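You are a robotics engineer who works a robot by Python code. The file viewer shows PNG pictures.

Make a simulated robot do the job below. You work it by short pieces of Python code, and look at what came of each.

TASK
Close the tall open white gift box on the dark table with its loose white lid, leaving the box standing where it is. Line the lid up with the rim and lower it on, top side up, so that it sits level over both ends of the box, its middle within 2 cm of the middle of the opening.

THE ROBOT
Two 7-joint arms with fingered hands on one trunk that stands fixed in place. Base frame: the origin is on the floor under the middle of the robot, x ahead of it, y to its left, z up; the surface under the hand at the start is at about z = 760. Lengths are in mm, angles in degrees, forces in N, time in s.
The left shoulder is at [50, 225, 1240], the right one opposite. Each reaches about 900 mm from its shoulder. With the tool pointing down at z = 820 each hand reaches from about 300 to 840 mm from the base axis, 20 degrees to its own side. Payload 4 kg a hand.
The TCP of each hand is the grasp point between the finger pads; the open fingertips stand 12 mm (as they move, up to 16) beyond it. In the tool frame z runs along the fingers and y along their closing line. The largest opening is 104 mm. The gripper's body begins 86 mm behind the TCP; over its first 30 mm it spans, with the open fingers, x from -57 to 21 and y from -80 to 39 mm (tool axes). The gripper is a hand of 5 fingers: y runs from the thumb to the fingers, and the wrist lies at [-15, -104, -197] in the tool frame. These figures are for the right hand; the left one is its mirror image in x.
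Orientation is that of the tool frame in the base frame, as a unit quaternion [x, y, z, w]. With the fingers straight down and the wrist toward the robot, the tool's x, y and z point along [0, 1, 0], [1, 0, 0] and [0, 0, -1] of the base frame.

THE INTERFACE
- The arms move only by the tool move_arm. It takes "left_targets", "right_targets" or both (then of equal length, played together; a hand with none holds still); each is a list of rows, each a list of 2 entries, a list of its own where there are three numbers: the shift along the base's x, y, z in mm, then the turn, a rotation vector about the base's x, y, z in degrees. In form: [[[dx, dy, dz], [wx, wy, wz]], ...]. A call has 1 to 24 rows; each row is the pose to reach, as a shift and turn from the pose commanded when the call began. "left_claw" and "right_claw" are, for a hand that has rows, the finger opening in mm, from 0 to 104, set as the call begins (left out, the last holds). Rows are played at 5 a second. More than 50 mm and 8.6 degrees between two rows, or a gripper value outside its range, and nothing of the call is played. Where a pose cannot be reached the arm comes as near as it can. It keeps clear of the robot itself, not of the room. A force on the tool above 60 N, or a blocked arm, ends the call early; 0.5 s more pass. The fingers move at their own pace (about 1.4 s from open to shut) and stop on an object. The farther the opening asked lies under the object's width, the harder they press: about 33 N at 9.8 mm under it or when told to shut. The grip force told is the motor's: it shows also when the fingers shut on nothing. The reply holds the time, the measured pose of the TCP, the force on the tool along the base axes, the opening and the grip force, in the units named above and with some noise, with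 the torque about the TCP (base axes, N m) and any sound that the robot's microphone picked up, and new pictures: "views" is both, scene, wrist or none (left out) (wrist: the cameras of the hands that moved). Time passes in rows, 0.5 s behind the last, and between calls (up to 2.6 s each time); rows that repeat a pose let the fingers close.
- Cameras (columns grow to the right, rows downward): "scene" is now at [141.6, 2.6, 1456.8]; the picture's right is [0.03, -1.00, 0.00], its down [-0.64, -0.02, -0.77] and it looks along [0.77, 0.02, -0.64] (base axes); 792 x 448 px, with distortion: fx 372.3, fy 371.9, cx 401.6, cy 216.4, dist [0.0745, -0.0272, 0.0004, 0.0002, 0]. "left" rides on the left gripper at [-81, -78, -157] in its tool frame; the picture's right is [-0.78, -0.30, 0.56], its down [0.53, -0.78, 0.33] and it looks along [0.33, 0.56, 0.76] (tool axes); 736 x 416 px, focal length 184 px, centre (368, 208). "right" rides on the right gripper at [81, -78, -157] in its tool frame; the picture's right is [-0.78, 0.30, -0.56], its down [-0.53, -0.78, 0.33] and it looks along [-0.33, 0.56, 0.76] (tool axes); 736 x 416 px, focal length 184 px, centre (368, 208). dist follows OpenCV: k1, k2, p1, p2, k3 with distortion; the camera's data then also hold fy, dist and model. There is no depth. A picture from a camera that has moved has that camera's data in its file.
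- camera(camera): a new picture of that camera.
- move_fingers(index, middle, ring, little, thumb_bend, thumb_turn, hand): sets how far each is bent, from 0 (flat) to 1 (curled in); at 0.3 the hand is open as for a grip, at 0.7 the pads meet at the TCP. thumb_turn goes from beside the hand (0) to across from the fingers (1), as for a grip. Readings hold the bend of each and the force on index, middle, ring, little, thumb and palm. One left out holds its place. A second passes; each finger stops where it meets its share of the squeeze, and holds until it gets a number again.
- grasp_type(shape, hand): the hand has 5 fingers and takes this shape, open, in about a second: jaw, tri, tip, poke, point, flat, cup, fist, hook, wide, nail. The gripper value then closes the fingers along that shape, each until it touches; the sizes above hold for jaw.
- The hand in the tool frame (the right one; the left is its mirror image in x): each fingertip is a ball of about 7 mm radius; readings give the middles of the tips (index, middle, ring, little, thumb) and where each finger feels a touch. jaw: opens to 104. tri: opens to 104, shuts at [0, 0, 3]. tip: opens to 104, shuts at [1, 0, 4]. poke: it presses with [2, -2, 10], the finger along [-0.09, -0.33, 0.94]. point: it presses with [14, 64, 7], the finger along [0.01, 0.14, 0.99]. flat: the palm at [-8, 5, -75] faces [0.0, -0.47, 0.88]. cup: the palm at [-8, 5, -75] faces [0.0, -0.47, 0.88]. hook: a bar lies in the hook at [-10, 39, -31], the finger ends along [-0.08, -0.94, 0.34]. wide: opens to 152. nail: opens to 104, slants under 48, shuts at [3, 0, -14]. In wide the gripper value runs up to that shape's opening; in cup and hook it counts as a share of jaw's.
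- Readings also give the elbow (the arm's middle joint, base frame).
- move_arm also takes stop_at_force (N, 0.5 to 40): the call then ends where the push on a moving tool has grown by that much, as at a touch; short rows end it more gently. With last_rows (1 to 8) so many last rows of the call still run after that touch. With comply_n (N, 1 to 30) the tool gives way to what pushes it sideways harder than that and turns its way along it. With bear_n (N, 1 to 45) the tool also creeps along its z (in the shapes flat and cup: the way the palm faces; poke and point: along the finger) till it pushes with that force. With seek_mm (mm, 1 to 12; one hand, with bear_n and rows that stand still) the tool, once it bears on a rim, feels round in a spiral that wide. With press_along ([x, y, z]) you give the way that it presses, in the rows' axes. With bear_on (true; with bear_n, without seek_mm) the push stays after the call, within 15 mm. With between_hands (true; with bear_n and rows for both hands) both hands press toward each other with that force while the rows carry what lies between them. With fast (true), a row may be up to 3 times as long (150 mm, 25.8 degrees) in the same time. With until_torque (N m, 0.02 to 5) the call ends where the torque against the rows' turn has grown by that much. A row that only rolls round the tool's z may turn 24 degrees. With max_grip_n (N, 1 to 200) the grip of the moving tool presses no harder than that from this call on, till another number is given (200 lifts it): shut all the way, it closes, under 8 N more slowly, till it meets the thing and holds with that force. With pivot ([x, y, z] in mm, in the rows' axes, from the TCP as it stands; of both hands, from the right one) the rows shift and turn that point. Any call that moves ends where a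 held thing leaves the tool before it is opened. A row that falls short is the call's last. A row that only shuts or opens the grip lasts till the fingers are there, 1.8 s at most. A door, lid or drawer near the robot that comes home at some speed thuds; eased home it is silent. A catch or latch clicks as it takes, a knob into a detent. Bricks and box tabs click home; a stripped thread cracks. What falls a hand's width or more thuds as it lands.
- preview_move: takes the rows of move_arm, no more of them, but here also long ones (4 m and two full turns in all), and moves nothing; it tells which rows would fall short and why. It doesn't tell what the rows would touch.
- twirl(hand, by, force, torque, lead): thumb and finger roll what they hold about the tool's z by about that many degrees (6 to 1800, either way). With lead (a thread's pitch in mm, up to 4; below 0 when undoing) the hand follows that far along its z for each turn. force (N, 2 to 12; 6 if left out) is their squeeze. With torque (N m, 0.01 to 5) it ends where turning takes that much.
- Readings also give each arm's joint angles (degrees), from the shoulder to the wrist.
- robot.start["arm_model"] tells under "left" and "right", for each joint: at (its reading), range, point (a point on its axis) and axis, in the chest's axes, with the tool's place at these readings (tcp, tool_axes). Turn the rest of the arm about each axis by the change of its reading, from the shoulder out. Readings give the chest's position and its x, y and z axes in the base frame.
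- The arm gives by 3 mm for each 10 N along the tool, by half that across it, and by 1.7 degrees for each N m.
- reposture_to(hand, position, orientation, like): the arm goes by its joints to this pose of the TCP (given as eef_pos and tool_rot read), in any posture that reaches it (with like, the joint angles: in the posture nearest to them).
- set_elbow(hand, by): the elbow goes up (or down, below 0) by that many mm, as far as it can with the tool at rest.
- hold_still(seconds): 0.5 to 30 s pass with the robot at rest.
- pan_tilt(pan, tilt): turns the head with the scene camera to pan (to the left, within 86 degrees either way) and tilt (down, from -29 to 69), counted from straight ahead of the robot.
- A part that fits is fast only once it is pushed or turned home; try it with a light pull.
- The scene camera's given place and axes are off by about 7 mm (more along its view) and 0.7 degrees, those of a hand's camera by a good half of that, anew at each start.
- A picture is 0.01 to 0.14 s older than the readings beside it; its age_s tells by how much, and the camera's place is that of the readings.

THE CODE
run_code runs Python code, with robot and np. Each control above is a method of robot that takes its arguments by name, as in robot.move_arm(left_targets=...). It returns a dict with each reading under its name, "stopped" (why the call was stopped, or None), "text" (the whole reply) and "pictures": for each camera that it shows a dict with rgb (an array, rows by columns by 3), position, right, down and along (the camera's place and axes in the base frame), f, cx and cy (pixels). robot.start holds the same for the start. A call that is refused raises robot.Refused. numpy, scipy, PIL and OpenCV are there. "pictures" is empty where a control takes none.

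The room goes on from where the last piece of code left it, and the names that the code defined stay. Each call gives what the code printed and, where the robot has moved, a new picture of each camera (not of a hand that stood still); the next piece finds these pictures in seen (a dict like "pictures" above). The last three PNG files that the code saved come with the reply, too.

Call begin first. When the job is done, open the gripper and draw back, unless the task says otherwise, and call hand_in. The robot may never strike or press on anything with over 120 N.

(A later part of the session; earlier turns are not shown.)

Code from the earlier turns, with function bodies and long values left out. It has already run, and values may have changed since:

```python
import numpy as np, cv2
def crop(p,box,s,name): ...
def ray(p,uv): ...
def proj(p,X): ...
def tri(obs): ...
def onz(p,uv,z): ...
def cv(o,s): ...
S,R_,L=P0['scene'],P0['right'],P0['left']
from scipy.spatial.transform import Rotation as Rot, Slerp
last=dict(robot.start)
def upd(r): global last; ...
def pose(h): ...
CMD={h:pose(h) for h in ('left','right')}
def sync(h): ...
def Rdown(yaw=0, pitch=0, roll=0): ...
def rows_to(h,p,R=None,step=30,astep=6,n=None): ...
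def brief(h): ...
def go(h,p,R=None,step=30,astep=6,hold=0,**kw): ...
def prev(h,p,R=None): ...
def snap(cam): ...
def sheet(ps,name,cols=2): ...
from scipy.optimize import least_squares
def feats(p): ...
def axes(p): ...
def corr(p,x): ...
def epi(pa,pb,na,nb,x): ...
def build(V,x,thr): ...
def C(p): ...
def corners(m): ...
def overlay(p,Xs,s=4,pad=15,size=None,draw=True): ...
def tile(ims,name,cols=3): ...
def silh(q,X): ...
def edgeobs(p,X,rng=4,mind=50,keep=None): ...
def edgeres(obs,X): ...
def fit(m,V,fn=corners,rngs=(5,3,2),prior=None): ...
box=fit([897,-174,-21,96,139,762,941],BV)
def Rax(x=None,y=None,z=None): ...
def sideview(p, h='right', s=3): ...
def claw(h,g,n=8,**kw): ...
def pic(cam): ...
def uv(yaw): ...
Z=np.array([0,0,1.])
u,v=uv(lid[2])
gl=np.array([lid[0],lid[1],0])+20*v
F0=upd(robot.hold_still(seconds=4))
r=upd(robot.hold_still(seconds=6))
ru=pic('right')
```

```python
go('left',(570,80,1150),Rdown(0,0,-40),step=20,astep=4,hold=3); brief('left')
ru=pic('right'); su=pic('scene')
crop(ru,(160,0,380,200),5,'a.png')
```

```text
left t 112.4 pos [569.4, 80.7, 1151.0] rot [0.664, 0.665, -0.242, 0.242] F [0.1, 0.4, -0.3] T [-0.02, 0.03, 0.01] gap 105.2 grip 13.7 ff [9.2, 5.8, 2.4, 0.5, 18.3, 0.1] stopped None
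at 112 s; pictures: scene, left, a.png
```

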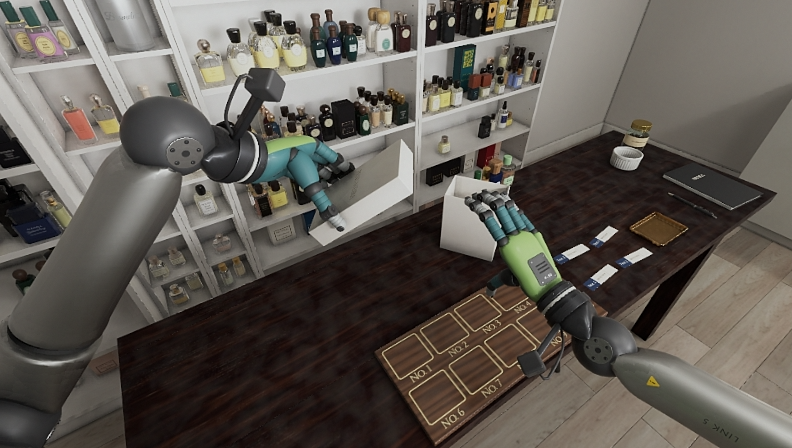

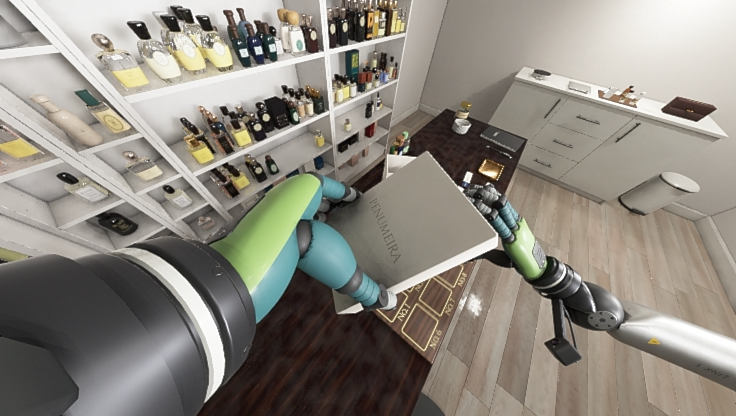

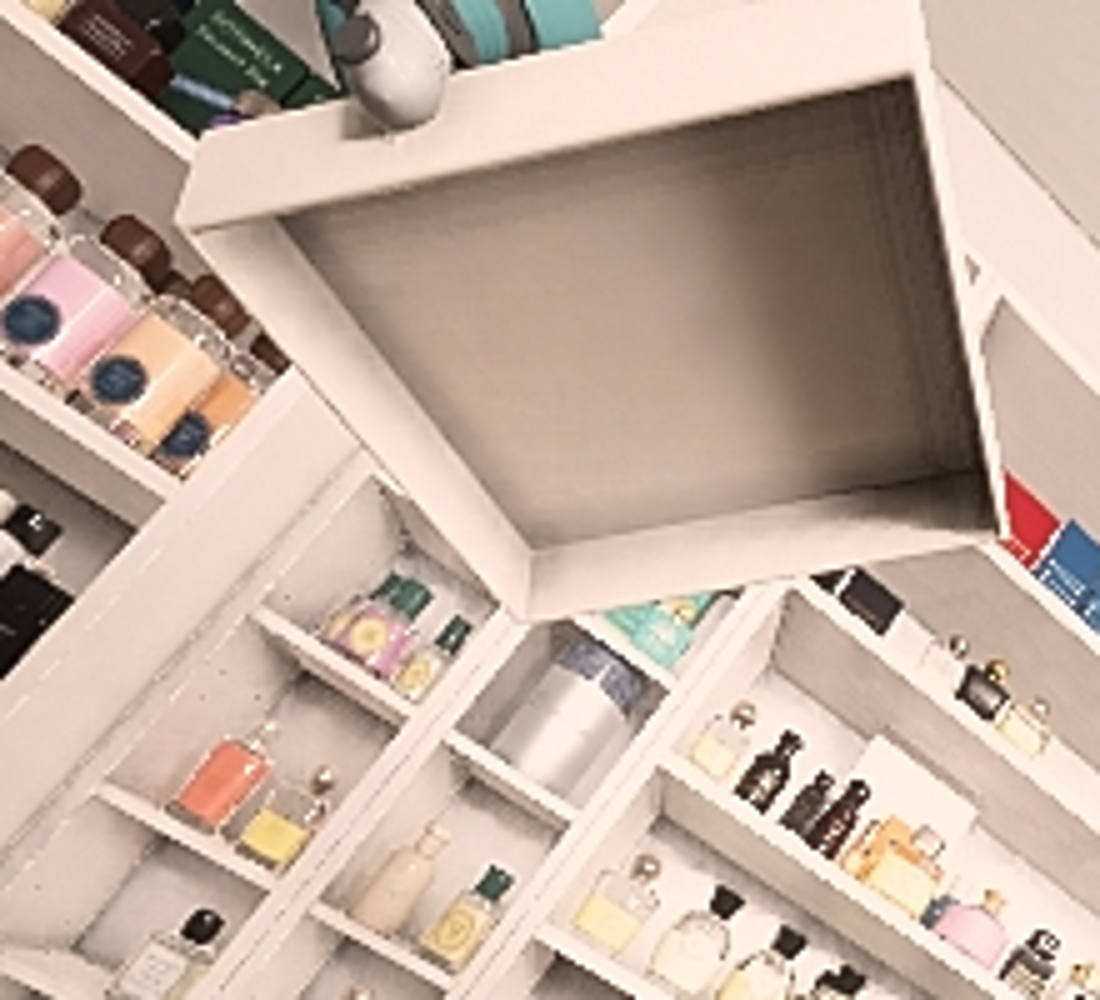

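```python
go('right',(560,-250,1030),Rdown(0,25),hold=1)
go('left',(620,130,1000),Rdown(0),step=20,astep=4,hold=2); brief('left')
Sc=C(S)
print('board',[onz(Sc,q,773) for q in [(375,351),(535,258),(608,312),(436,446)]])
print('table far edge',[onz(Sc,q,760) for q in [(118,339),(300,264),(440,205),(612,130)]])
SH=np.array([49.1,-226,1239.9]); WR=np.array([-15,-104,-197.])
print('wrist check',pose('right')[1].inv().apply(np.array([403.7,-163.5,94.9])-[507.7,-146.1,-102.4]), np.array(robot.start['arm_model']['right']['tool_axes'])@(np.array([403.7,-163.5,94.9])-[507.7,-146.1,-102.4]))
def lidpose(tau,d,du=0,b=None):
    # lid frame (origin: middle of its lower edge plane) tilted far side up by tau, near rim d deep inside
    b=box if b is None else b
    t=np.radians(tau); Wi=102; Wb=95.5
    slack=Wi-Wb*np.cos(t)-max(d,0)*np.tan(t)
    pl=np.array([-Wi/2+max(d,0)*np.tan(t)+min(slack,6.5)/2,0,d])
    Rb=Rot.from_euler('z',b[2],degrees=True); Rl=Rb*Rot.from_euler('y',-tau,degrees=True)
    rim=np.array([b[0],b[1],b[6]])+Rb.apply([-Wb/2+du,0,0])
    return rim-Rl.apply(pl),Rl
def tips(g):
    psi,th,ph,v0,w0=g; R=Rdown(psi,th,ph); out=[]
    for x,z,sg in ((6,3,1),(-11,4,1),(-27.5,0,1),(-43,-19,1),(0,1,-1)):
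        a=R.apply([x,0,z])+[0,v0,w0]; d=R.apply([0,1,0]); y=(sg*59.5-a[0])/d[0]; out.append(np.r_[a+y*d,y])
    return np.array(out)
def wdist(g,tau,d):
    o,Rl=lidpose(tau,d); w=Rdown(*g[:3]).apply(WR)+[0,g[3],g[4]]
    return np.linalg.norm(o+Rl.apply(w)-SH)
from scipy.optimize import minimize
for amax in (10,14,18,22):
    def cons(g):
        T=tips(g); m=(T[0,:3]+T[1,:3])/2-T[4,:3]
        return np.r_[T[:,2]-9,25-T[[0,1,4],2],T[1,1]+60,amax-np.degrees(np.arccos(m[0]/np.linalg.norm(m)))]
    s=minimize(lambda g:wdist(g,8,17),[0,8,30,-40,17],constraints={'type':'ineq','fun':cons},method='SLSQP')
    print(amax,s.x,[round(wdist(s.x,t,d),1) for t,d in ((0,4),(5,12),(8,17),(12,23),(16,27))]); print(tips(s.x))
```

```text
left t 117.5 pos [620.4, 130.2, 999.8] rot [0.707, 0.707, 0.002, -0.001] F [-0.4, 0.3, 0.1] T [0.01, 0.04, 0.0] gap 105.1 grip 14.0 ff [8.6, 6.3, 1.7, 0.1, 17.1, 0.0] stopped None
board [array([563.6,  60.2, 773. ]), array([ 831.2, -330.3,  773. ]), array([ 667.6, -441.5,  773. ]), array([396.2, -51.5, 773. ])]
table far edge [array([602.2, 595.4, 760. ]), array([816.8, 271.5, 760. ]), array([1074.4, -106.3,  760. ]), array([1593. , -840.8,  760. ])]
wrist check [ -15.9  -11.6 -222.8] [ -15.  -104.4 -197.3]
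10 [ -3.6   8.2  34.  -44.5  17. ] [np.float64(688.1), np.float64(679.8), np.float64(675.8), np.float64(671.3), np.float64(667.4)]
[[ 59.5 -46.4  25.   59.7]
 [ 59.5 -60.   14.8  60.4]
 [ 59.5 -76.1   9.   62. ]
 [ 59.5 -99.8  16.4  66.3]
 [-59.5 -35.2   9.  -60.7]]
14 [ -8.1   8.2  34.5 -39.6  17. ] [np.float64(685.5), np.float64(677.6), np.float64(673.9), np.float64(669.9), np.float64(666.4)]
[[  59.5  -46.3   25.    60. ]
 [  59.5  -60.    14.8   61.8]
 [  59.5  -76.2    9.    64.7]
 [  59.5 -100.4   16.4   70.9]
 [ -59.5  -25.5    9.   -61.7]]
18 [-12.3   8.1  35.  -34.9  17. ] [np.float64(684.3), np.float64(676.8), np.float64(673.3), np.float64(669.7), np.float64(666.6)]
[[  59.5  -46.1   25.    60.7]
 [  59.5  -60.    14.8   63.6]
 [  59.5  -76.5    9.    67.7]
 [  59.5 -101.2   16.4   75.7]
 [ -59.5  -16.1    9.   -62.9]]
22 [-12.3   8.1  35.  -34.9  17. ] [np.float64(684.3), np.float64(676.8), np.float64(673.3), np.float64(669.7), np.float64(666.6)]
[[  59.5  -46.1   25.    60.7]
 [  59.5  -60.    14.8   63.6]
 [  59.5  -76.5    9.    67.7]
 [  59.5 -101.2   16.4   75.7]
 [ -59.5  -16.1    9.   -62.9]]
at 117 s; pictures: scene, right, left
```

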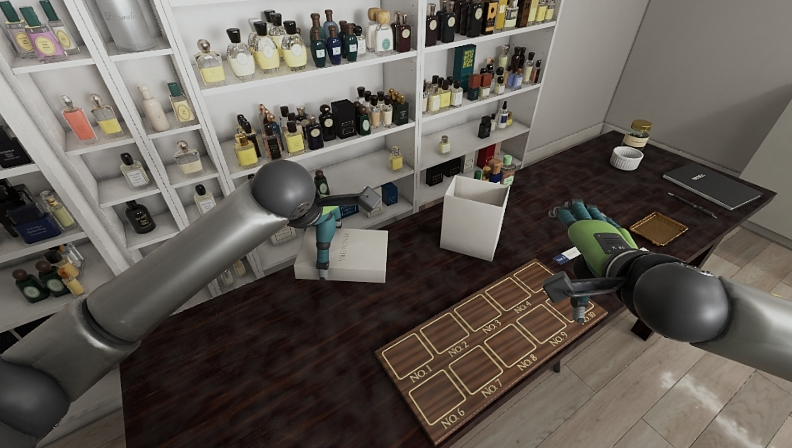

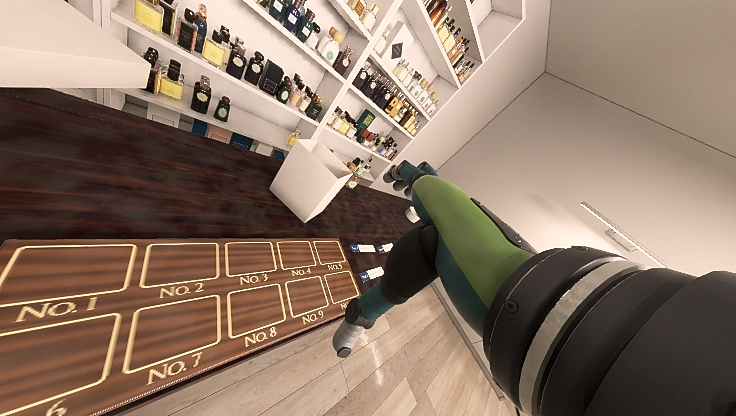

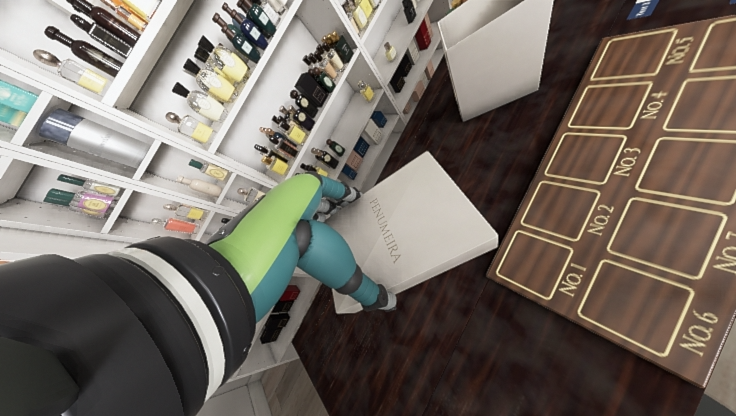

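```python
g=np.array([-3,8,33,-44,17.])
def toolpose(lp,g):
    o,Rl=lp; return o+Rl.apply([0,g[3],g[4]]),Rl*Rdown(*g[:3])
for t,d in ((0,4),(5,12),(8,17),(12,23),(16,27)):
    p,R=toolpose(lidpose(t,d),g); print(t,p,round(wdist(g,t,d),1)); prev('right',p,R)
p,R=toolpose(lidpose(12,23),g)
Ru=Rot.from_euler('y',-9,degrees=True); pu=SH+Ru.apply(p-SH); Rr=Ru*R
dirw=pu+Rr.apply(WR)-SH; d0=np.linalg.norm(dirw); dirw/=d0
print(pu)
go('right',(650,-250,1080),Rr)
for D in (640,660,668,672,676,680,684):
    tp=pu+dirw*(D-d0); go('right',tp,Rr,hold=3,step=15)
    pp,RR=pose('right'); print(D,'err',pp-tp,np.degrees((RR*Rr.inv()).as_rotvec()),'D',np.linalg.norm(pp+RR.apply(WR)-SH).round(1),last['right_joint angles'],last['right_elbow'],last['stopped'])
print(last['text'])
```

```text
0 [ 885.8 -216.2  949.1] 689.8
right hand would fall short: row 6 (row 6: the arm is stretched; short by 7.0 mm and 1.0 degrees; no clear posture reaches the last pose from here)
right fingertips at the last pose, as now bent (base frame): [[955.0, -257.0, 973.0], [950.0, -270.0, 963.0], [944.0, -284.0, 956.0], [925.0, -303.0, 962.0], [807.0, -184.0, 951.0]]
5 [ 884.6 -215.7  945.2] 681.1
every row is in reach
right fingertips at the last pose, as now bent (base frame): [[951.0, -255.0, 976.0], [948.0, -269.0, 966.0], [942.0, -283.0, 959.0], [922.0, -302.0, 964.0], [806.0, -183.0, 940.0]]
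8 [ 883.9 -215.4  942.6] 676.9
every row is in reach
right fingertips at the last pose, as now bent (base frame): [[949.0, -254.0, 977.0], [946.0, -268.0, 967.0], [940.0, -283.0, 960.0], [920.0, -302.0, 965.0], [806.0, -183.0, 933.0]]
12 [ 882.8 -215.   939.5] 672.2
every row is in reach
right fingertips at the last pose, as now bent (base frame): [[946.0, -253.0, 979.0], [943.0, -267.0, 970.0], [938.0, -282.0, 963.0], [918.0, -301.0, 966.0], [805.0, -183.0, 924.0]]
16 [ 881.5 -214.5  938.1] 668.0
every row is in reach
right fingertips at the last pose, as now bent (base frame): [[941.0, -251.0, 983.0], [940.0, -265.0, 973.0], [935.0, -280.0, 966.0], [914.0, -299.0, 969.0], [805.0, -183.0, 917.0]]
[ 919.6 -215.  1073.6]
640 err [-0.6 -2.3 -0.2] [ 0.1 -0.1  0.1] D 639.4 [75.3, 24.5, -70.9, 47.3, 24.0, -24.7, 86.8] [366.5, -352.8, 1161.8] None
660 err [ 0.5  0.3 -1.1] [ 0.1 -0.1  0.1] D 660.6 [77.5, 19.4, -72.9, 36.1, 30.4, -19.3, 81.1] [379.5, -322.2, 1173.4] None
668 err [-0.7 -1.9 -0.5] [ 0.1 -0.1  0.1] D 667.4 [78.6, 17.0, -74.3, 30.8, 35.3, -16.9, 77.1] [386.7, -309.7, 1178.6] None
672 err [-0.7 -1.4  0.2] [ 0.1 -0.1  0.1] D 671.3 [79.3, 15.4, -75.4, 27.2, 39.6, -15.2, 73.5] [389.8, -301.5, 1179.3] None
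676 err [-1.  -1.2  0.3] [ 0.1 -0.1  0.1] D 675.0 [80.1, 13.3, -76.6, 22.6, 46.3, -13.4, 67.6] [388.9, -284.1, 1187.0] None
680 err [ 0.1 -0.3 -0.8] [ 0.1 -0.1  0.1] D 680.2 [80.7, 10.5, -76.7, 16.7, 56.9, -11.5, 56.8] [395.0, -269.4, 1190.9] None
684 err [-3.   0.  -0.6] [ 0.1 -0.1  0.1] D 681.0 [81.4, 6.2, -71.5, 7.8, 74.8, -10.1, 33.1] [396.9, -244.2, 1191.4] None
time: 129.2
left_eef_pos: [620.4, 129.9, 1000.1]
left_tool_rot: [0.707, 0.707, 0.002, -0.001]
left_ft_force: [0.5, -0.2, -0.5]
left_mean force: [0.22, 0.25, -0.16]
left_ft_torque: [0.02, -0.02, 0.01]
left_finger_gap: 105.2
left_gripper_force: 13.9
left_shape: wide
left_bend: [0.31, 0.34, 0.34, 0.38, 0.38, 0.97]
left_finger forces: [9.5, 5.9, 1.4, 0.4, 17.3, 0.0]
left_fingertips: [[-6.0, 57.7, 2.6], [10.2, 53.4, 5.0], [27.1, 53.7, 1.6], [42.8, 49.6, -15.1], [0.2, -61.6, -0.5]]
left_touch: [[-6.8, 49.3, -6.6], [10.7, 47.5, 5.1], [27.1, 47.2, 0.9], [44.2, 48.9, -9.5], [-0.3, -57.1, -9.9]]
left_joint angles: [56.6, 29.1, -50.8, 98.5, 33.3, -89.0, 47.8]
left_elbow: [319.4, 381.7, 1077.6]
right_eef_pos: [928.2, -215.5, 1071.5]
right_tool_rot: [0.755, 0.523, 0.395, 0.022]
right_ft_force: [-0.2, -0.6, 0.2]
right_mean force: [0.15, 0.08, -0.16]
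right_ft_torque: [0.04, 0.0, 0.02]
right_finger_gap: 152.0
right_gripper_force: 0.1
right_shape: wide
right_bend: [0.14, 0.16, 0.13, 0.0, 0.0, 1.0]
right_finger forces: [0.1, 0.1, 0.1, 0.1, 0.1, 0.0]
right_fingertips: [[6.5, 82.5, -14.0], [-11.0, 82.7, -12.4], [-28.3, 83.1, -16.1], [-46.4, 75.9, -36.0], [0.2, -84.2, -15.1]]
right_joint angles: [81.4, 6.2, -71.5, 7.8, 74.8, -10.1, 33.1]
right_elbow: [396.9, -244.2, 1191.4]
right joints allow a turn about the tool's z of: [0.0, 0.0]
chest position: [-0.8, -0.9, 1239.9]
chest axes: [[1.0, 0.0, 0.0], [0.0, 1.0, 0.0], [0.0, 0.0, 1.0]]
head pan, tilt: [1.6, 39.5]
at 129 s; pictures: scene, right
```

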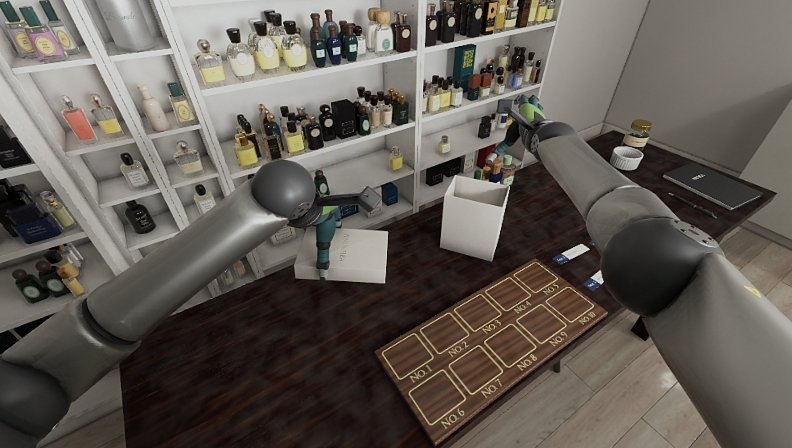

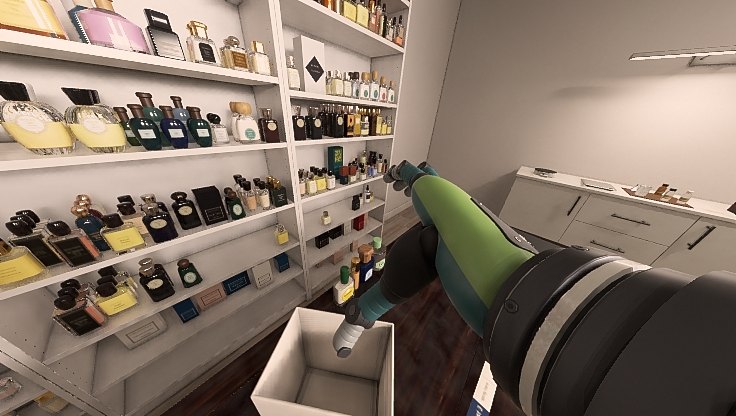

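```python
go('right',pu+dirw*(650-d0),Rr,hold=3,step=15); pp,RR=pose('right'); print('offset',pp-CMD['right'][0])
go('right',(800,-260,1060),Rdown(-20,20,20),hold=3); r5=snap('right'); print('offset',pose('right')[0]-CMD['right'][0])
go('right',(600,-260,1030),Rdown(0,10,20),hold=3); print('offset',pose('right')[0]-CMD['right'][0])
go('left',(730,85,830),Rdown(0),step=20,hold=2); brief('left')
go('left',(730,85,792),step=10,hold=1)
go('left',(730,85,772),step=2,stop_at_force=2.5); brief('left')
```

```text
offset [30.7 -1.4 -4.9]
offset [31.4 -1.8 -6.1]
offset [33.1 -1.1 -4.4]
left t 137.1 pos [729.4, 83.9, 830.6] rot [0.708, 0.706, 0.001, -0.002] F [0.8, -0.7, 0.2] T [-0.03, 0.02, 0.03] gap 105.3 grip 14.4 ff [9.6, 6.3, 1.5, 1.1, 17.8, 0.0] stopped None
time: 140.5
left_eef_pos: [729.8, 86.6, 782.2]
left_tool_rot: [0.707, 0.707, 0.001, 0.001]
left_ft_force: [0.3, 0.1, 1.8]
left_ft_torque: [-0.13, -0.06, -0.01]
left_finger_gap: 105.3
left_gripper_force: 14.0
left_shape: wide
left_bend: [0.31, 0.34, 0.35, 0.39, 0.38, 0.97]
left_finger forces: [9.9, 6.4, 2.6, 0.0, 17.8, 0.1]
left_fingertips: [[-6.1, 57.1, 1.8], [10.0, 52.6, 5.1], [26.5, 53.4, 1.2], [43.1, 49.7, -14.4], [0.2, -61.6, -0.5]]
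left_touch: [[-7.1, 48.8, -7.4], [9.7, 49.2, 5.8], [26.9, 47.6, 0.6], -, [-1.0, -57.4, -10.5]]
left_joint angles: [53.8, 7.2, -57.2, 45.1, 23.3, -50.8, 40.4]
l
left t 140.5 pos [729.8, 86.6, 782.2] rot [0.707, 0.707, 0.001, 0.001] F [0.3, 0.1, 1.8] T [-0.13, -0.06, -0.01] gap 105.3 grip 14.0 ff [9.9, 6.4, 2.6, 0.0, 17.8, 0.1] stopped stopped in row 7 (left hand): the force on the tool changed by as much as was asked; the commanded pose now lies on the row's line, as far along as the tool got
at 140 s; pictures: scene, right, left
```

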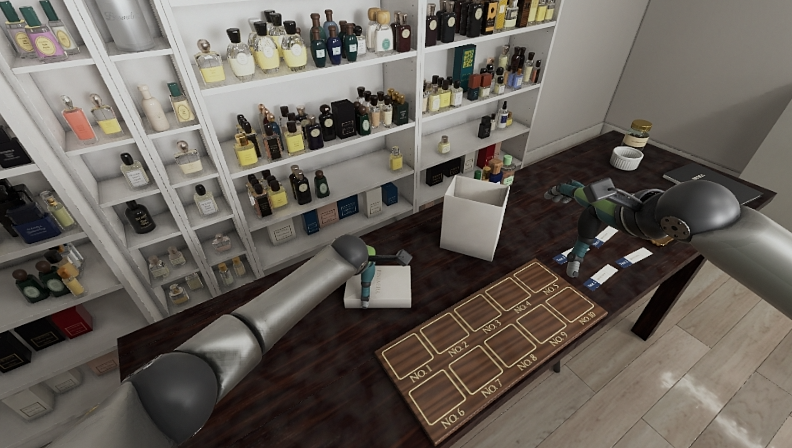

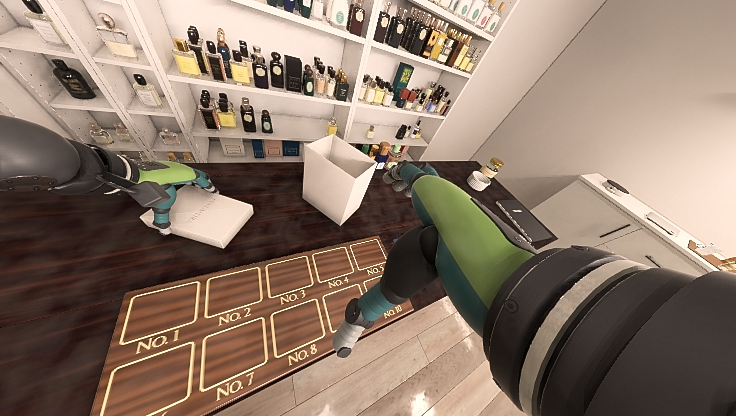

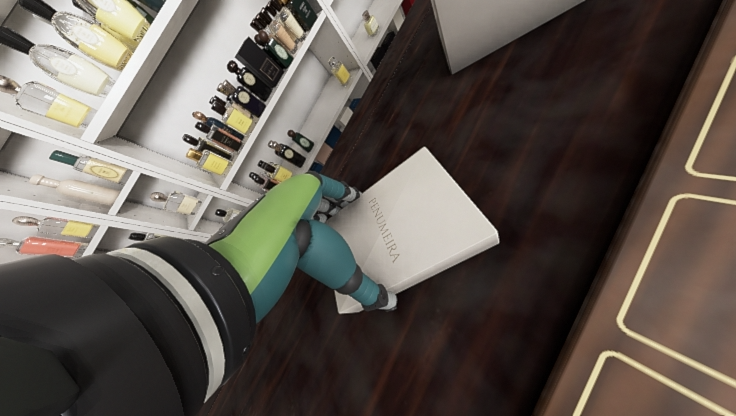

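```python
sync('right')
_go=go
def go(h,p,R=None,step=30,astep=6,hold=2,**kw):
    rows=rows_to(h,p,R,step,astep)
    if R is None: R=CMD[h][1]
    if len(rows)+hold>24:
        p0,R0=CMD[h]
        go(h,(p0+np.array(p))/2,Slerp([0,1],Rot.concatenate([R0,R]))(0.5),step,astep,0,**kw)
        if last['stopped']: return last
        return go(h,p,R,step,astep,hold,**kw)
    rows+=[rows[-1]]*hold
    r=upd(robot.move_arm(**{h+'_targets':rows},**kw))
    if r['stopped']: sync(h); print('STOP',r['stopped'])
    else:
        CMD[h]=(np.array(p,float),R); pp,RR=pose(h)
        if np.linalg.norm(pp-p)>5 or (RR*R.inv()).magnitude()>np.radians(2): print('OFF',pp-p,np.degrees((RR*R.inv()).as_rotvec())); sync(h)
    return r
claw('left',136,n=7); brief('left')
go('left',CMD['left'][0]+Z*70,step=10)
go('left',(640,170,900),Rdown(0)); l6=snap('left')
go('left',(600,280,950),Rdown(0)); l7=snap('left')
s3=snap('scene'); r6=snap('right')
go('right',(680,-110,920),Rdown(0,8,33)); r7=snap('right')
lid2=fit([726,65,0,106,150,761,791],[l6,l7,s3,r6,r7])
tile([overlay(p,[corners(lid2)],size=480) for p in [l6,l7,s3,r6,r7]],'a.png')
```

```text
left t 143.2 pos [729.7, 86.7, 782.0] rot [0.707, 0.707, 0.001, -0.001] F [0.3, -0.1, 0.6] T [-0.01, -0.01, -0.01] gap 137.8 grip 0.0 ff [0.0, 0.0, 0.1, 0.0, 0.1, 0.0] stopped None
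253 rms 0.55 [729.   63.5   0.  105.9 150.4 759.7 791. ]
at 150 s; pictures: scene, right, left, a.png
```

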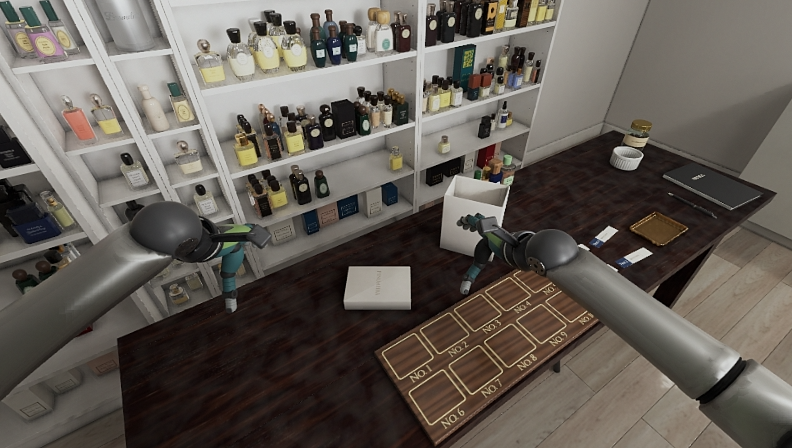

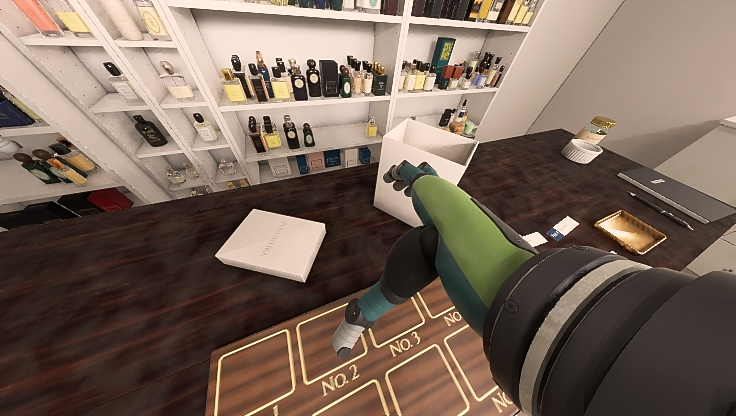

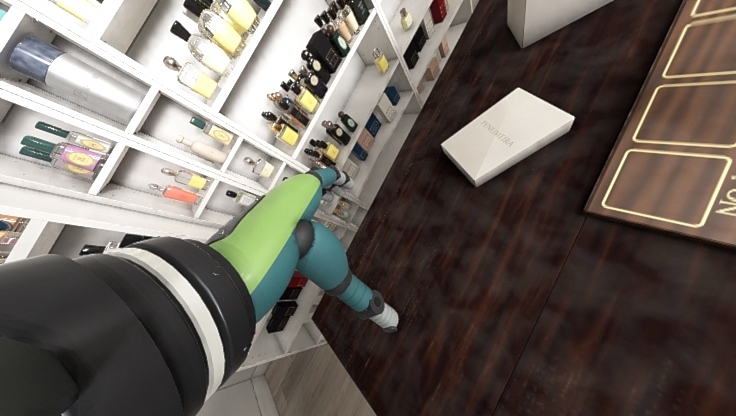

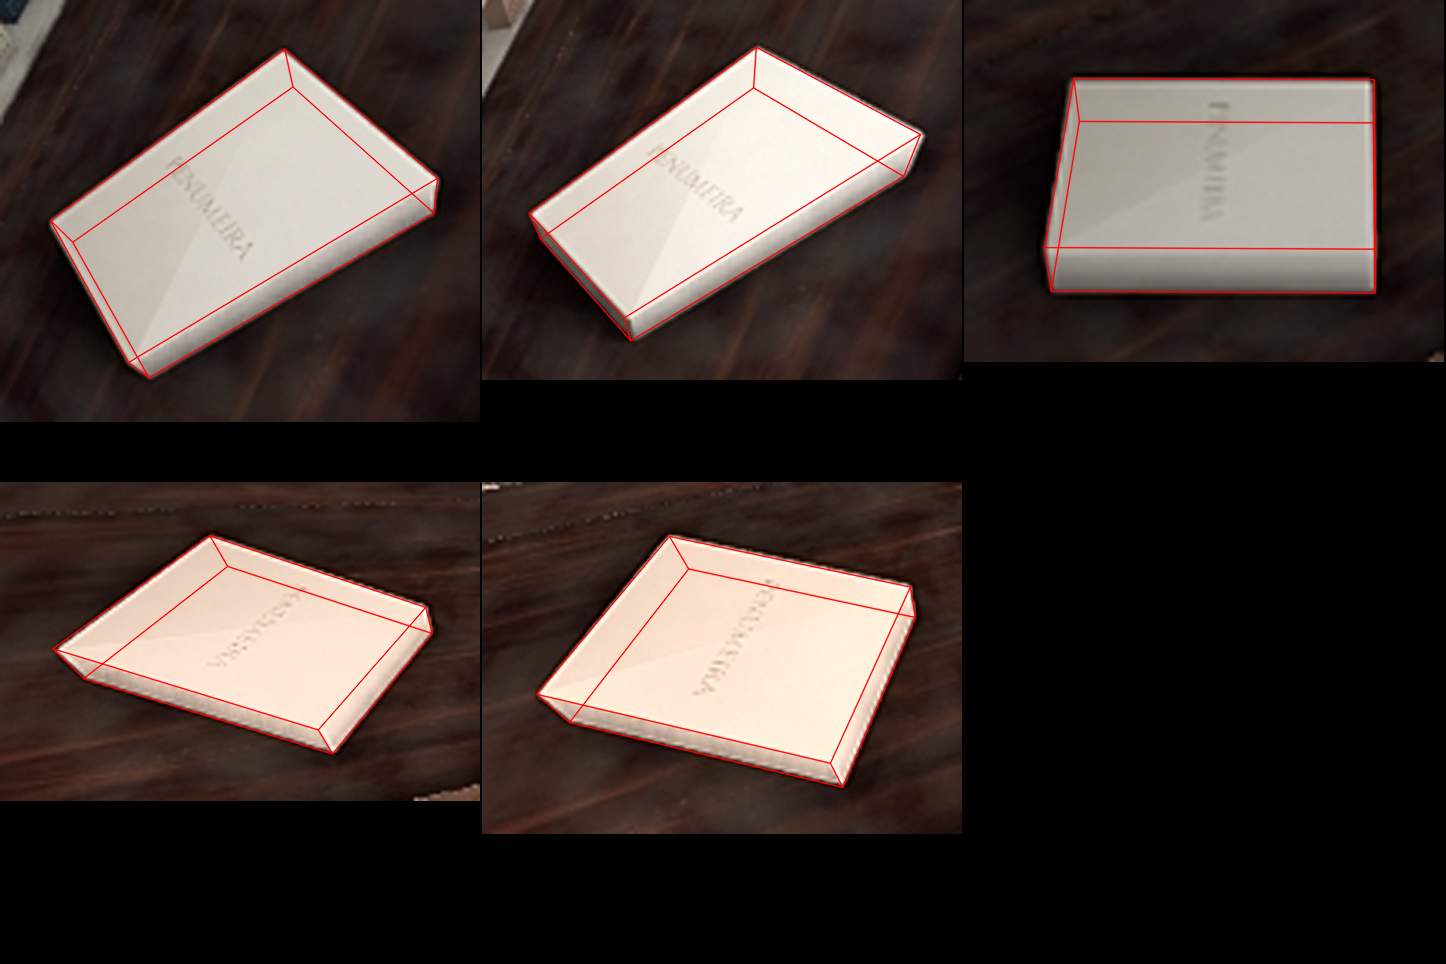

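```python
g=np.array([-3,7.5,32,-42,18.])
print(tips(g),[round(wdist(g,t,d),1) for t,d in ((5,12),(8,17),(12,23),(16,27))])
lp=(np.array([lid2[0],lid2[1],760.2]),Rot.from_euler('z',lid2[2],degrees=True))
p,R=toolpose(lp,g); print(p)
go('right',p+[-20,-20,90],R,right_claw=134)
go('right',p+[0,0,40],R,step=15); brief('right')
go('right',p,R,step=5,stop_at_force=3); brief('right')
def tipsw(h):
    t,R=pose(h); return t+R.apply(last[h+'_fingertips'])
print(tipsw('right')-lp[0])
r8=pic('right'); s4=pic('scene'); l8=pic('left')
tile([overlay(q,[corners(lid2)],size=480,pad=30) for q in [r8,s4,l8]],'a.png')
```

```text
[[ 59.5 -42.6  25.3  59.6]
 [ 59.5 -56.5  15.5  60.2]
 [ 59.5 -72.7  10.2  61.6]
 [ 59.5 -96.2  18.4  65.3]
 [-59.5 -34.2  10.5 -60.5]] [np.float64(682.6), np.float64(678.1), np.float64(673.0), np.float64(668.4)]
[729.   21.5 778.2]
right t 153.1 pos [728.4, 21.6, 817.7] rot [0.708, 0.648, 0.242, -0.146] F [-1.2, -1.2, -1.3] T [-0.01, -0.03, -0.01] gap 133.5 grip 0.0 ff [0.1, 0.0, 0.1, 0.0, 0.0, 0.0] stopped None
right t 155.3 pos [728.4, 22.1, 777.6] rot [0.708, 0.648, 0.241, -0.146] F [-0.2, 0.3, -0.7] T [-0.01, 0.0, 0.02] gap 133.5 grip 0.0 ff [0.1, 0.1, 0.1, 0.0, 0.0, 0.0] stopped None
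[[  70.6  -49.3   34.2]
 [  71.7  -63.1   24.4]
 [  70.5  -79.3   18.9]
 [  60.2 -100.3   25.7]
 [ -73.6  -36.    15.9]]
at 155 s; pictures: scene, right, a.png
```

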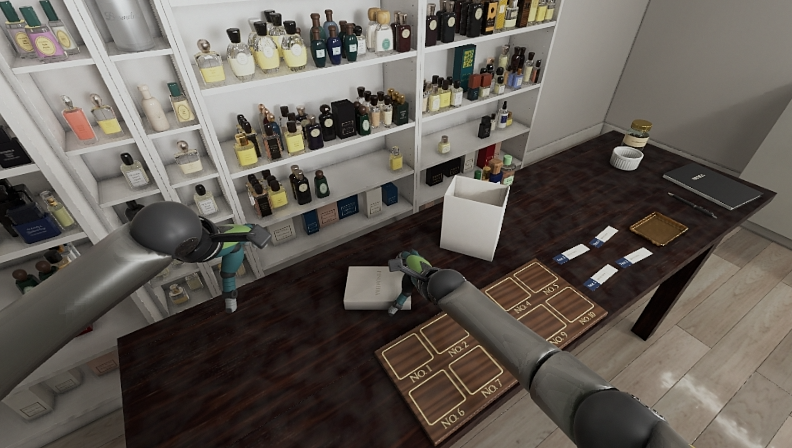

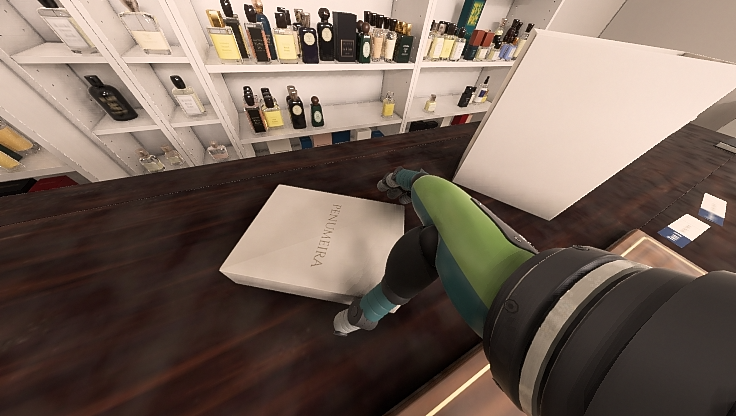

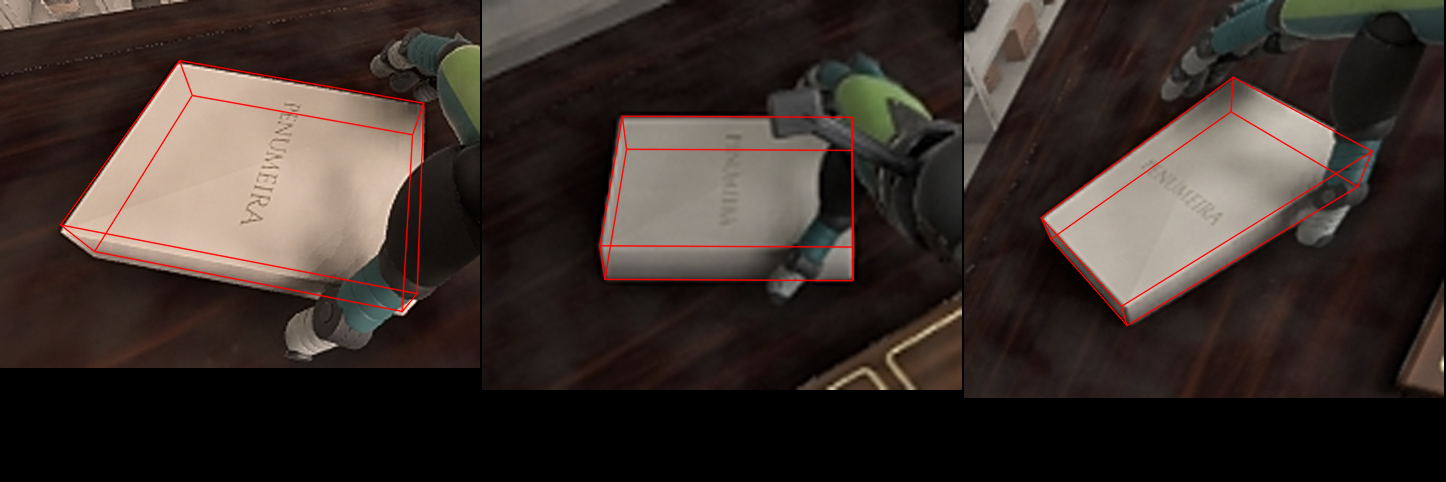

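```python
def touch(h,lp=None):
    t,R=pose(h); out=[]
    for q in last.get(h+'_touch',[]):
        try:
            X=t+R.apply(np.array(q,float)); out.append(X if lp is None else lp[1].inv().apply(X-lp[0]))
        except Exception: out.append(None)
    return out
claw('right',118,n=4,max_grip_n=12); brief('right'); print(tipsw('right')-lp[0])
claw('right',90,n=8,max_grip_n=12); brief('right'); print(tipsw('right')-lp[0]); print(touch('right',lp))
r8=pic('right'); s4=pic('scene'); l8=pic('left')
tile([overlay(q,[corners(lid2)],size=480,pad=30) for q in [r8,s4,l8]],'a.png')
```

```text
right t 156.9 pos [728.5, 22.0, 777.7] rot [0.708, 0.647, 0.241, -0.145] F [-0.4, -0.4, -0.4] T [0.03, -0.01, 0.02] gap 117.5 grip 0.0 ff [0.0, 0.1, 0.0, 0.0, 0.1, 0.0] stopped None
[[ 64.6 -45.4  28.1]
 [ 64.9 -57.8  18.1]
 [ 64.2 -74.8  13.9]
 [ 57.6 -97.6  21.6]
 [-67.5 -35.2  11.9]]
right t 159.1 pos [728.4, 22.0, 777.8] rot [0.708, 0.647, 0.241, -0.145] F [0.5, 0.2, 0.7] T [-0.03, 0.02, -0.03] gap 112.6 grip 12.1 ff [5.1, 2.0, 2.2, 0.0, 9.0, 0.1] stopped None
[[ 58.6 -43.2  26.3]
 [ 59.5 -57.5  16.6]
 [ 60.  -72.   11. ]
 [ 49.8 -94.2  16.5]
 [-58.8 -34.   10.2]]
[array([ 53. , -44.3,  29.5]), array([ 53.4, -58.6,  16.6]), array([ 53. , -75.5,  17.2]), None, array([-52.7, -34.6,  11.6])]
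at 159 s; pictures: scene, right, a.png
```

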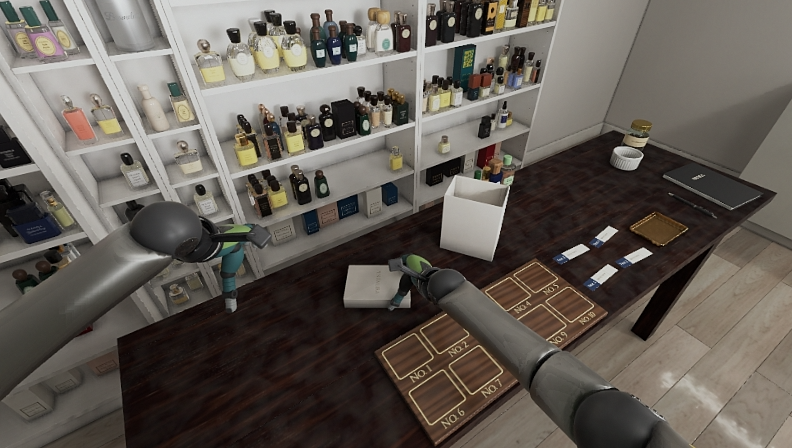

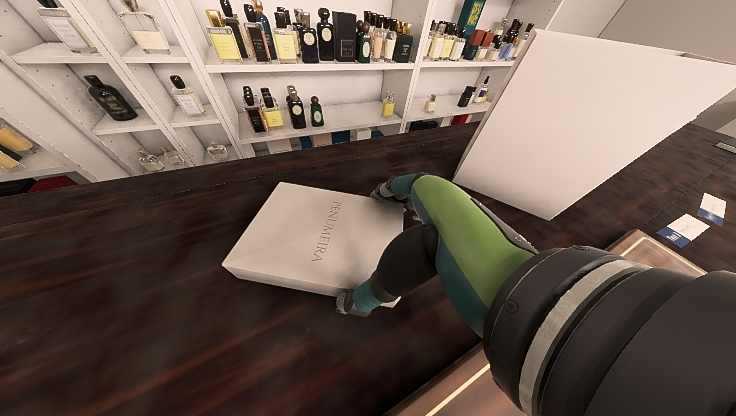

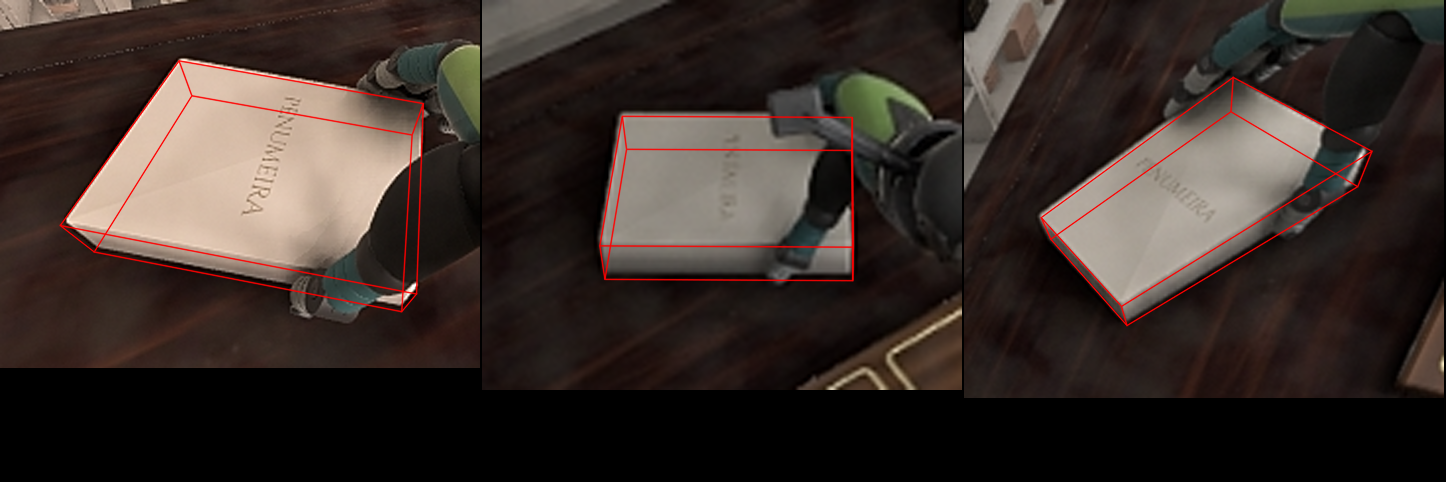

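```python
rg0=r8
go('right',CMD['right'][0]+Z*20,step=4); brief('right')
rg1=pic('right')
upd(robot.hold_still(seconds=5)); brief('right'); rg2=pic('right')
lpu=(lp[0]+Z*20,lp[1]); print(tipsw('right')-lpu[0]); print(touch('right',lpu))
s5=pic('scene'); l9=pic('left')
m=lid2+[3,0,0,0,0,20,20]
tile([overlay(q,[corners(m)],size=480,pad=30) for q in [rg1,rg2,s5,l9]],'a.png',2)
```

```text
right t 160.7 pos [727.9, 21.0, 797.9] rot [0.708, 0.647, 0.241, -0.145] F [-0.1, 0.3, 0.0] T [-0.02, 0.0, -0.03] gap 99.0 grip 11.8 ff [6.0, 2.1, 2.8, 0.0, 10.9, 0.0] stopped None
right t 165.7 pos [727.8, 21.2, 797.8] rot [0.708, 0.647, 0.241, -0.145] F [0.4, 0.6, -1.1] T [-0.04, 0.0, 0.0] gap 99.7 grip 12.5 ff [7.4, 3.3, 4.7, 0.1, 15.7, 0.0] stopped None
[[ 58.8 -44.4  26.4]
 [ 59.1 -57.5  16.4]
 [ 59.4 -74.   11. ]
 [ 49.3 -94.6  16.1]
 [-58.1 -34.    9.4]]
[array([ 53.6, -45. ,  28.6]), array([ 53.9, -58. ,  16.5]), array([ 54.5, -77.5,  16.4]), None, array([-52. , -45.8,  28.5])]
at 166 s; pictures: scene, right, a.png
```

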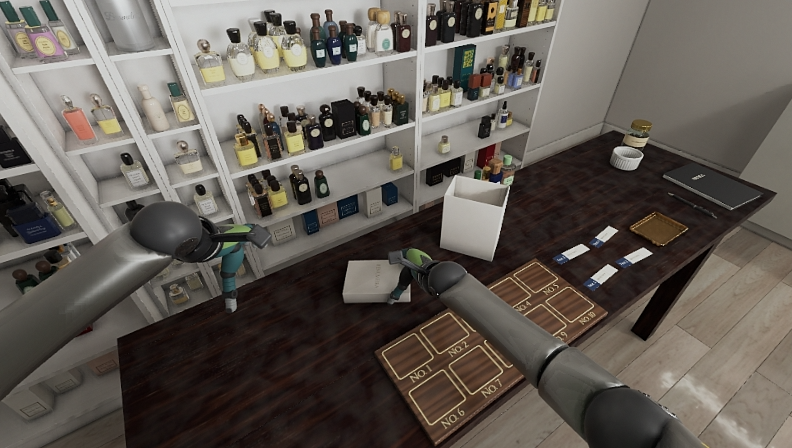

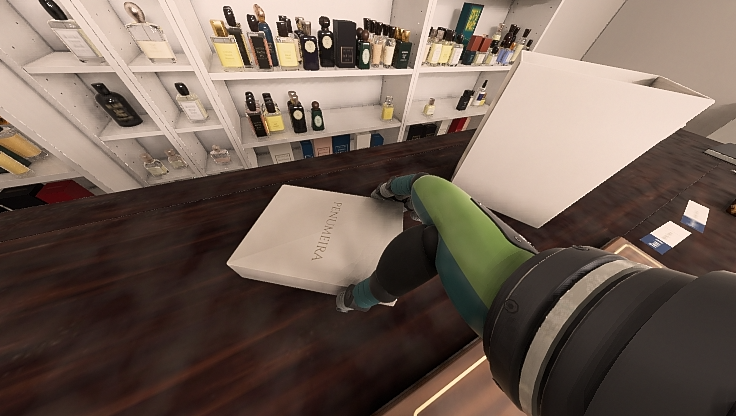

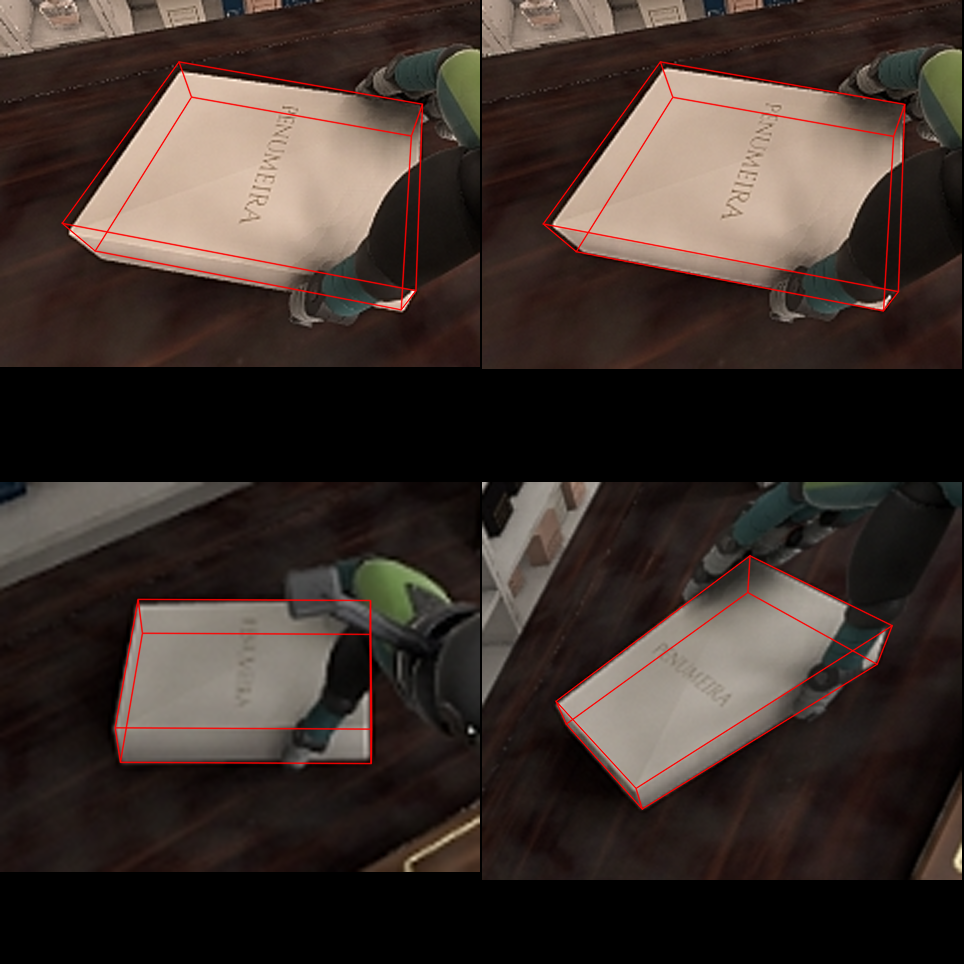

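```python
def tagged(cam):
    p=pic(cam); p['tp']=pose('right'); return p
HV=[]
def look3():
    upd(robot.hold_still(seconds=0.5))
    o=[tagged(c) for c in ('right','scene','left')]; return o
go('right',(700,0,860),step=10); HV+=look3()
go('left',(600,230,1020),Rdown(0))
go('right',(690,-20,930),Rdown(-15,12,32),step=15,astep=3); HV+=look3(); brief('right')
go('right',(660,-60,900),Rdown(-24,18,30),step=15,astep=3); HV+=look3(); brief('right')
LW,LL,LH=105.9,150.2,30.6
LC=corners([0,0,0,LW,LL,0,LH])
# lid pose in the tool frame
p,R=toolpose((np.zeros(3),Rot.identity()),g)
H0=np.r_[R.inv().apply(-p),np.degrees(R.inv().as_rotvec())]
def lidw(H,tp):
    t,R=tp; return t+R.apply(H[:3]),R*Rot.from_rotvec(np.radians(H[3:6]))
def lidc(H,tp):
    o,Rl=lidw(H,tp); return o+Rl.apply(LC)
def fitH(H,V,rngs=(7,4,2.5)):
    H=np.array(H)
    for rg in rngs:
        O=[edgeobs(q,lidc(H,q['tp']),rg) for q in V]
        s=least_squares(lambda H:np.concatenate([edgeres(o,lidc(H,q['tp'])) for o,q in zip(O,V)]),H,loss='soft_l1',f_scale=.4); H=s.x
    print([len(o) for o in O],[np.sqrt(np.mean(edgeres(o,lidc(H,q['tp']))**2)).round(2) if o else None for o,q in zip(O,V)])
    return H
H=fitH(H0,HV); print(H0,H)
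tile([overlay(q,[lidc(H,q['tp'])],size=400,pad=20) for q in HV],'a.png',3)
```

```text
right t 171.9 pos [688.5, -20.4, 929.3] rot [0.776, 0.558, 0.279, -0.086] F [-0.5, 0.5, -0.9] T [-0.03, 0.01, 0.0] gap 100.6 grip 12.1 ff [8.4, 3.4, 4.7, 0.0, 16.8, 0.0] stopped None
right t 174.1 pos [659.5, -60.5, 899.2] rot [0.822, 0.487, 0.295, -0.016] F [-0.2, -0.2, -0.5] T [-0.02, 0.0, -0.01] gap 100.2 grip 12.0 ff [7.5, 3.2, 4.7, 0.1, 15.8, 0.0] stopped None
[60, 16, 32, 40, 18, 33, 34, 18, 42] [np.float64(0.96), np.float64(0.86), np.float64(1.32), np.float64(2.05), np.float64(1.29), np.float64(1.16), np.float64(0.45), np.float64(1.15), np.float64(1.15)]
[ 26.   -7.1  36.9 117.  106.9  40.1] [ 25.2  -3.4  42.  110.5 103.4  42.2]
at 174 s; pictures: scene, right, left, a.png
```

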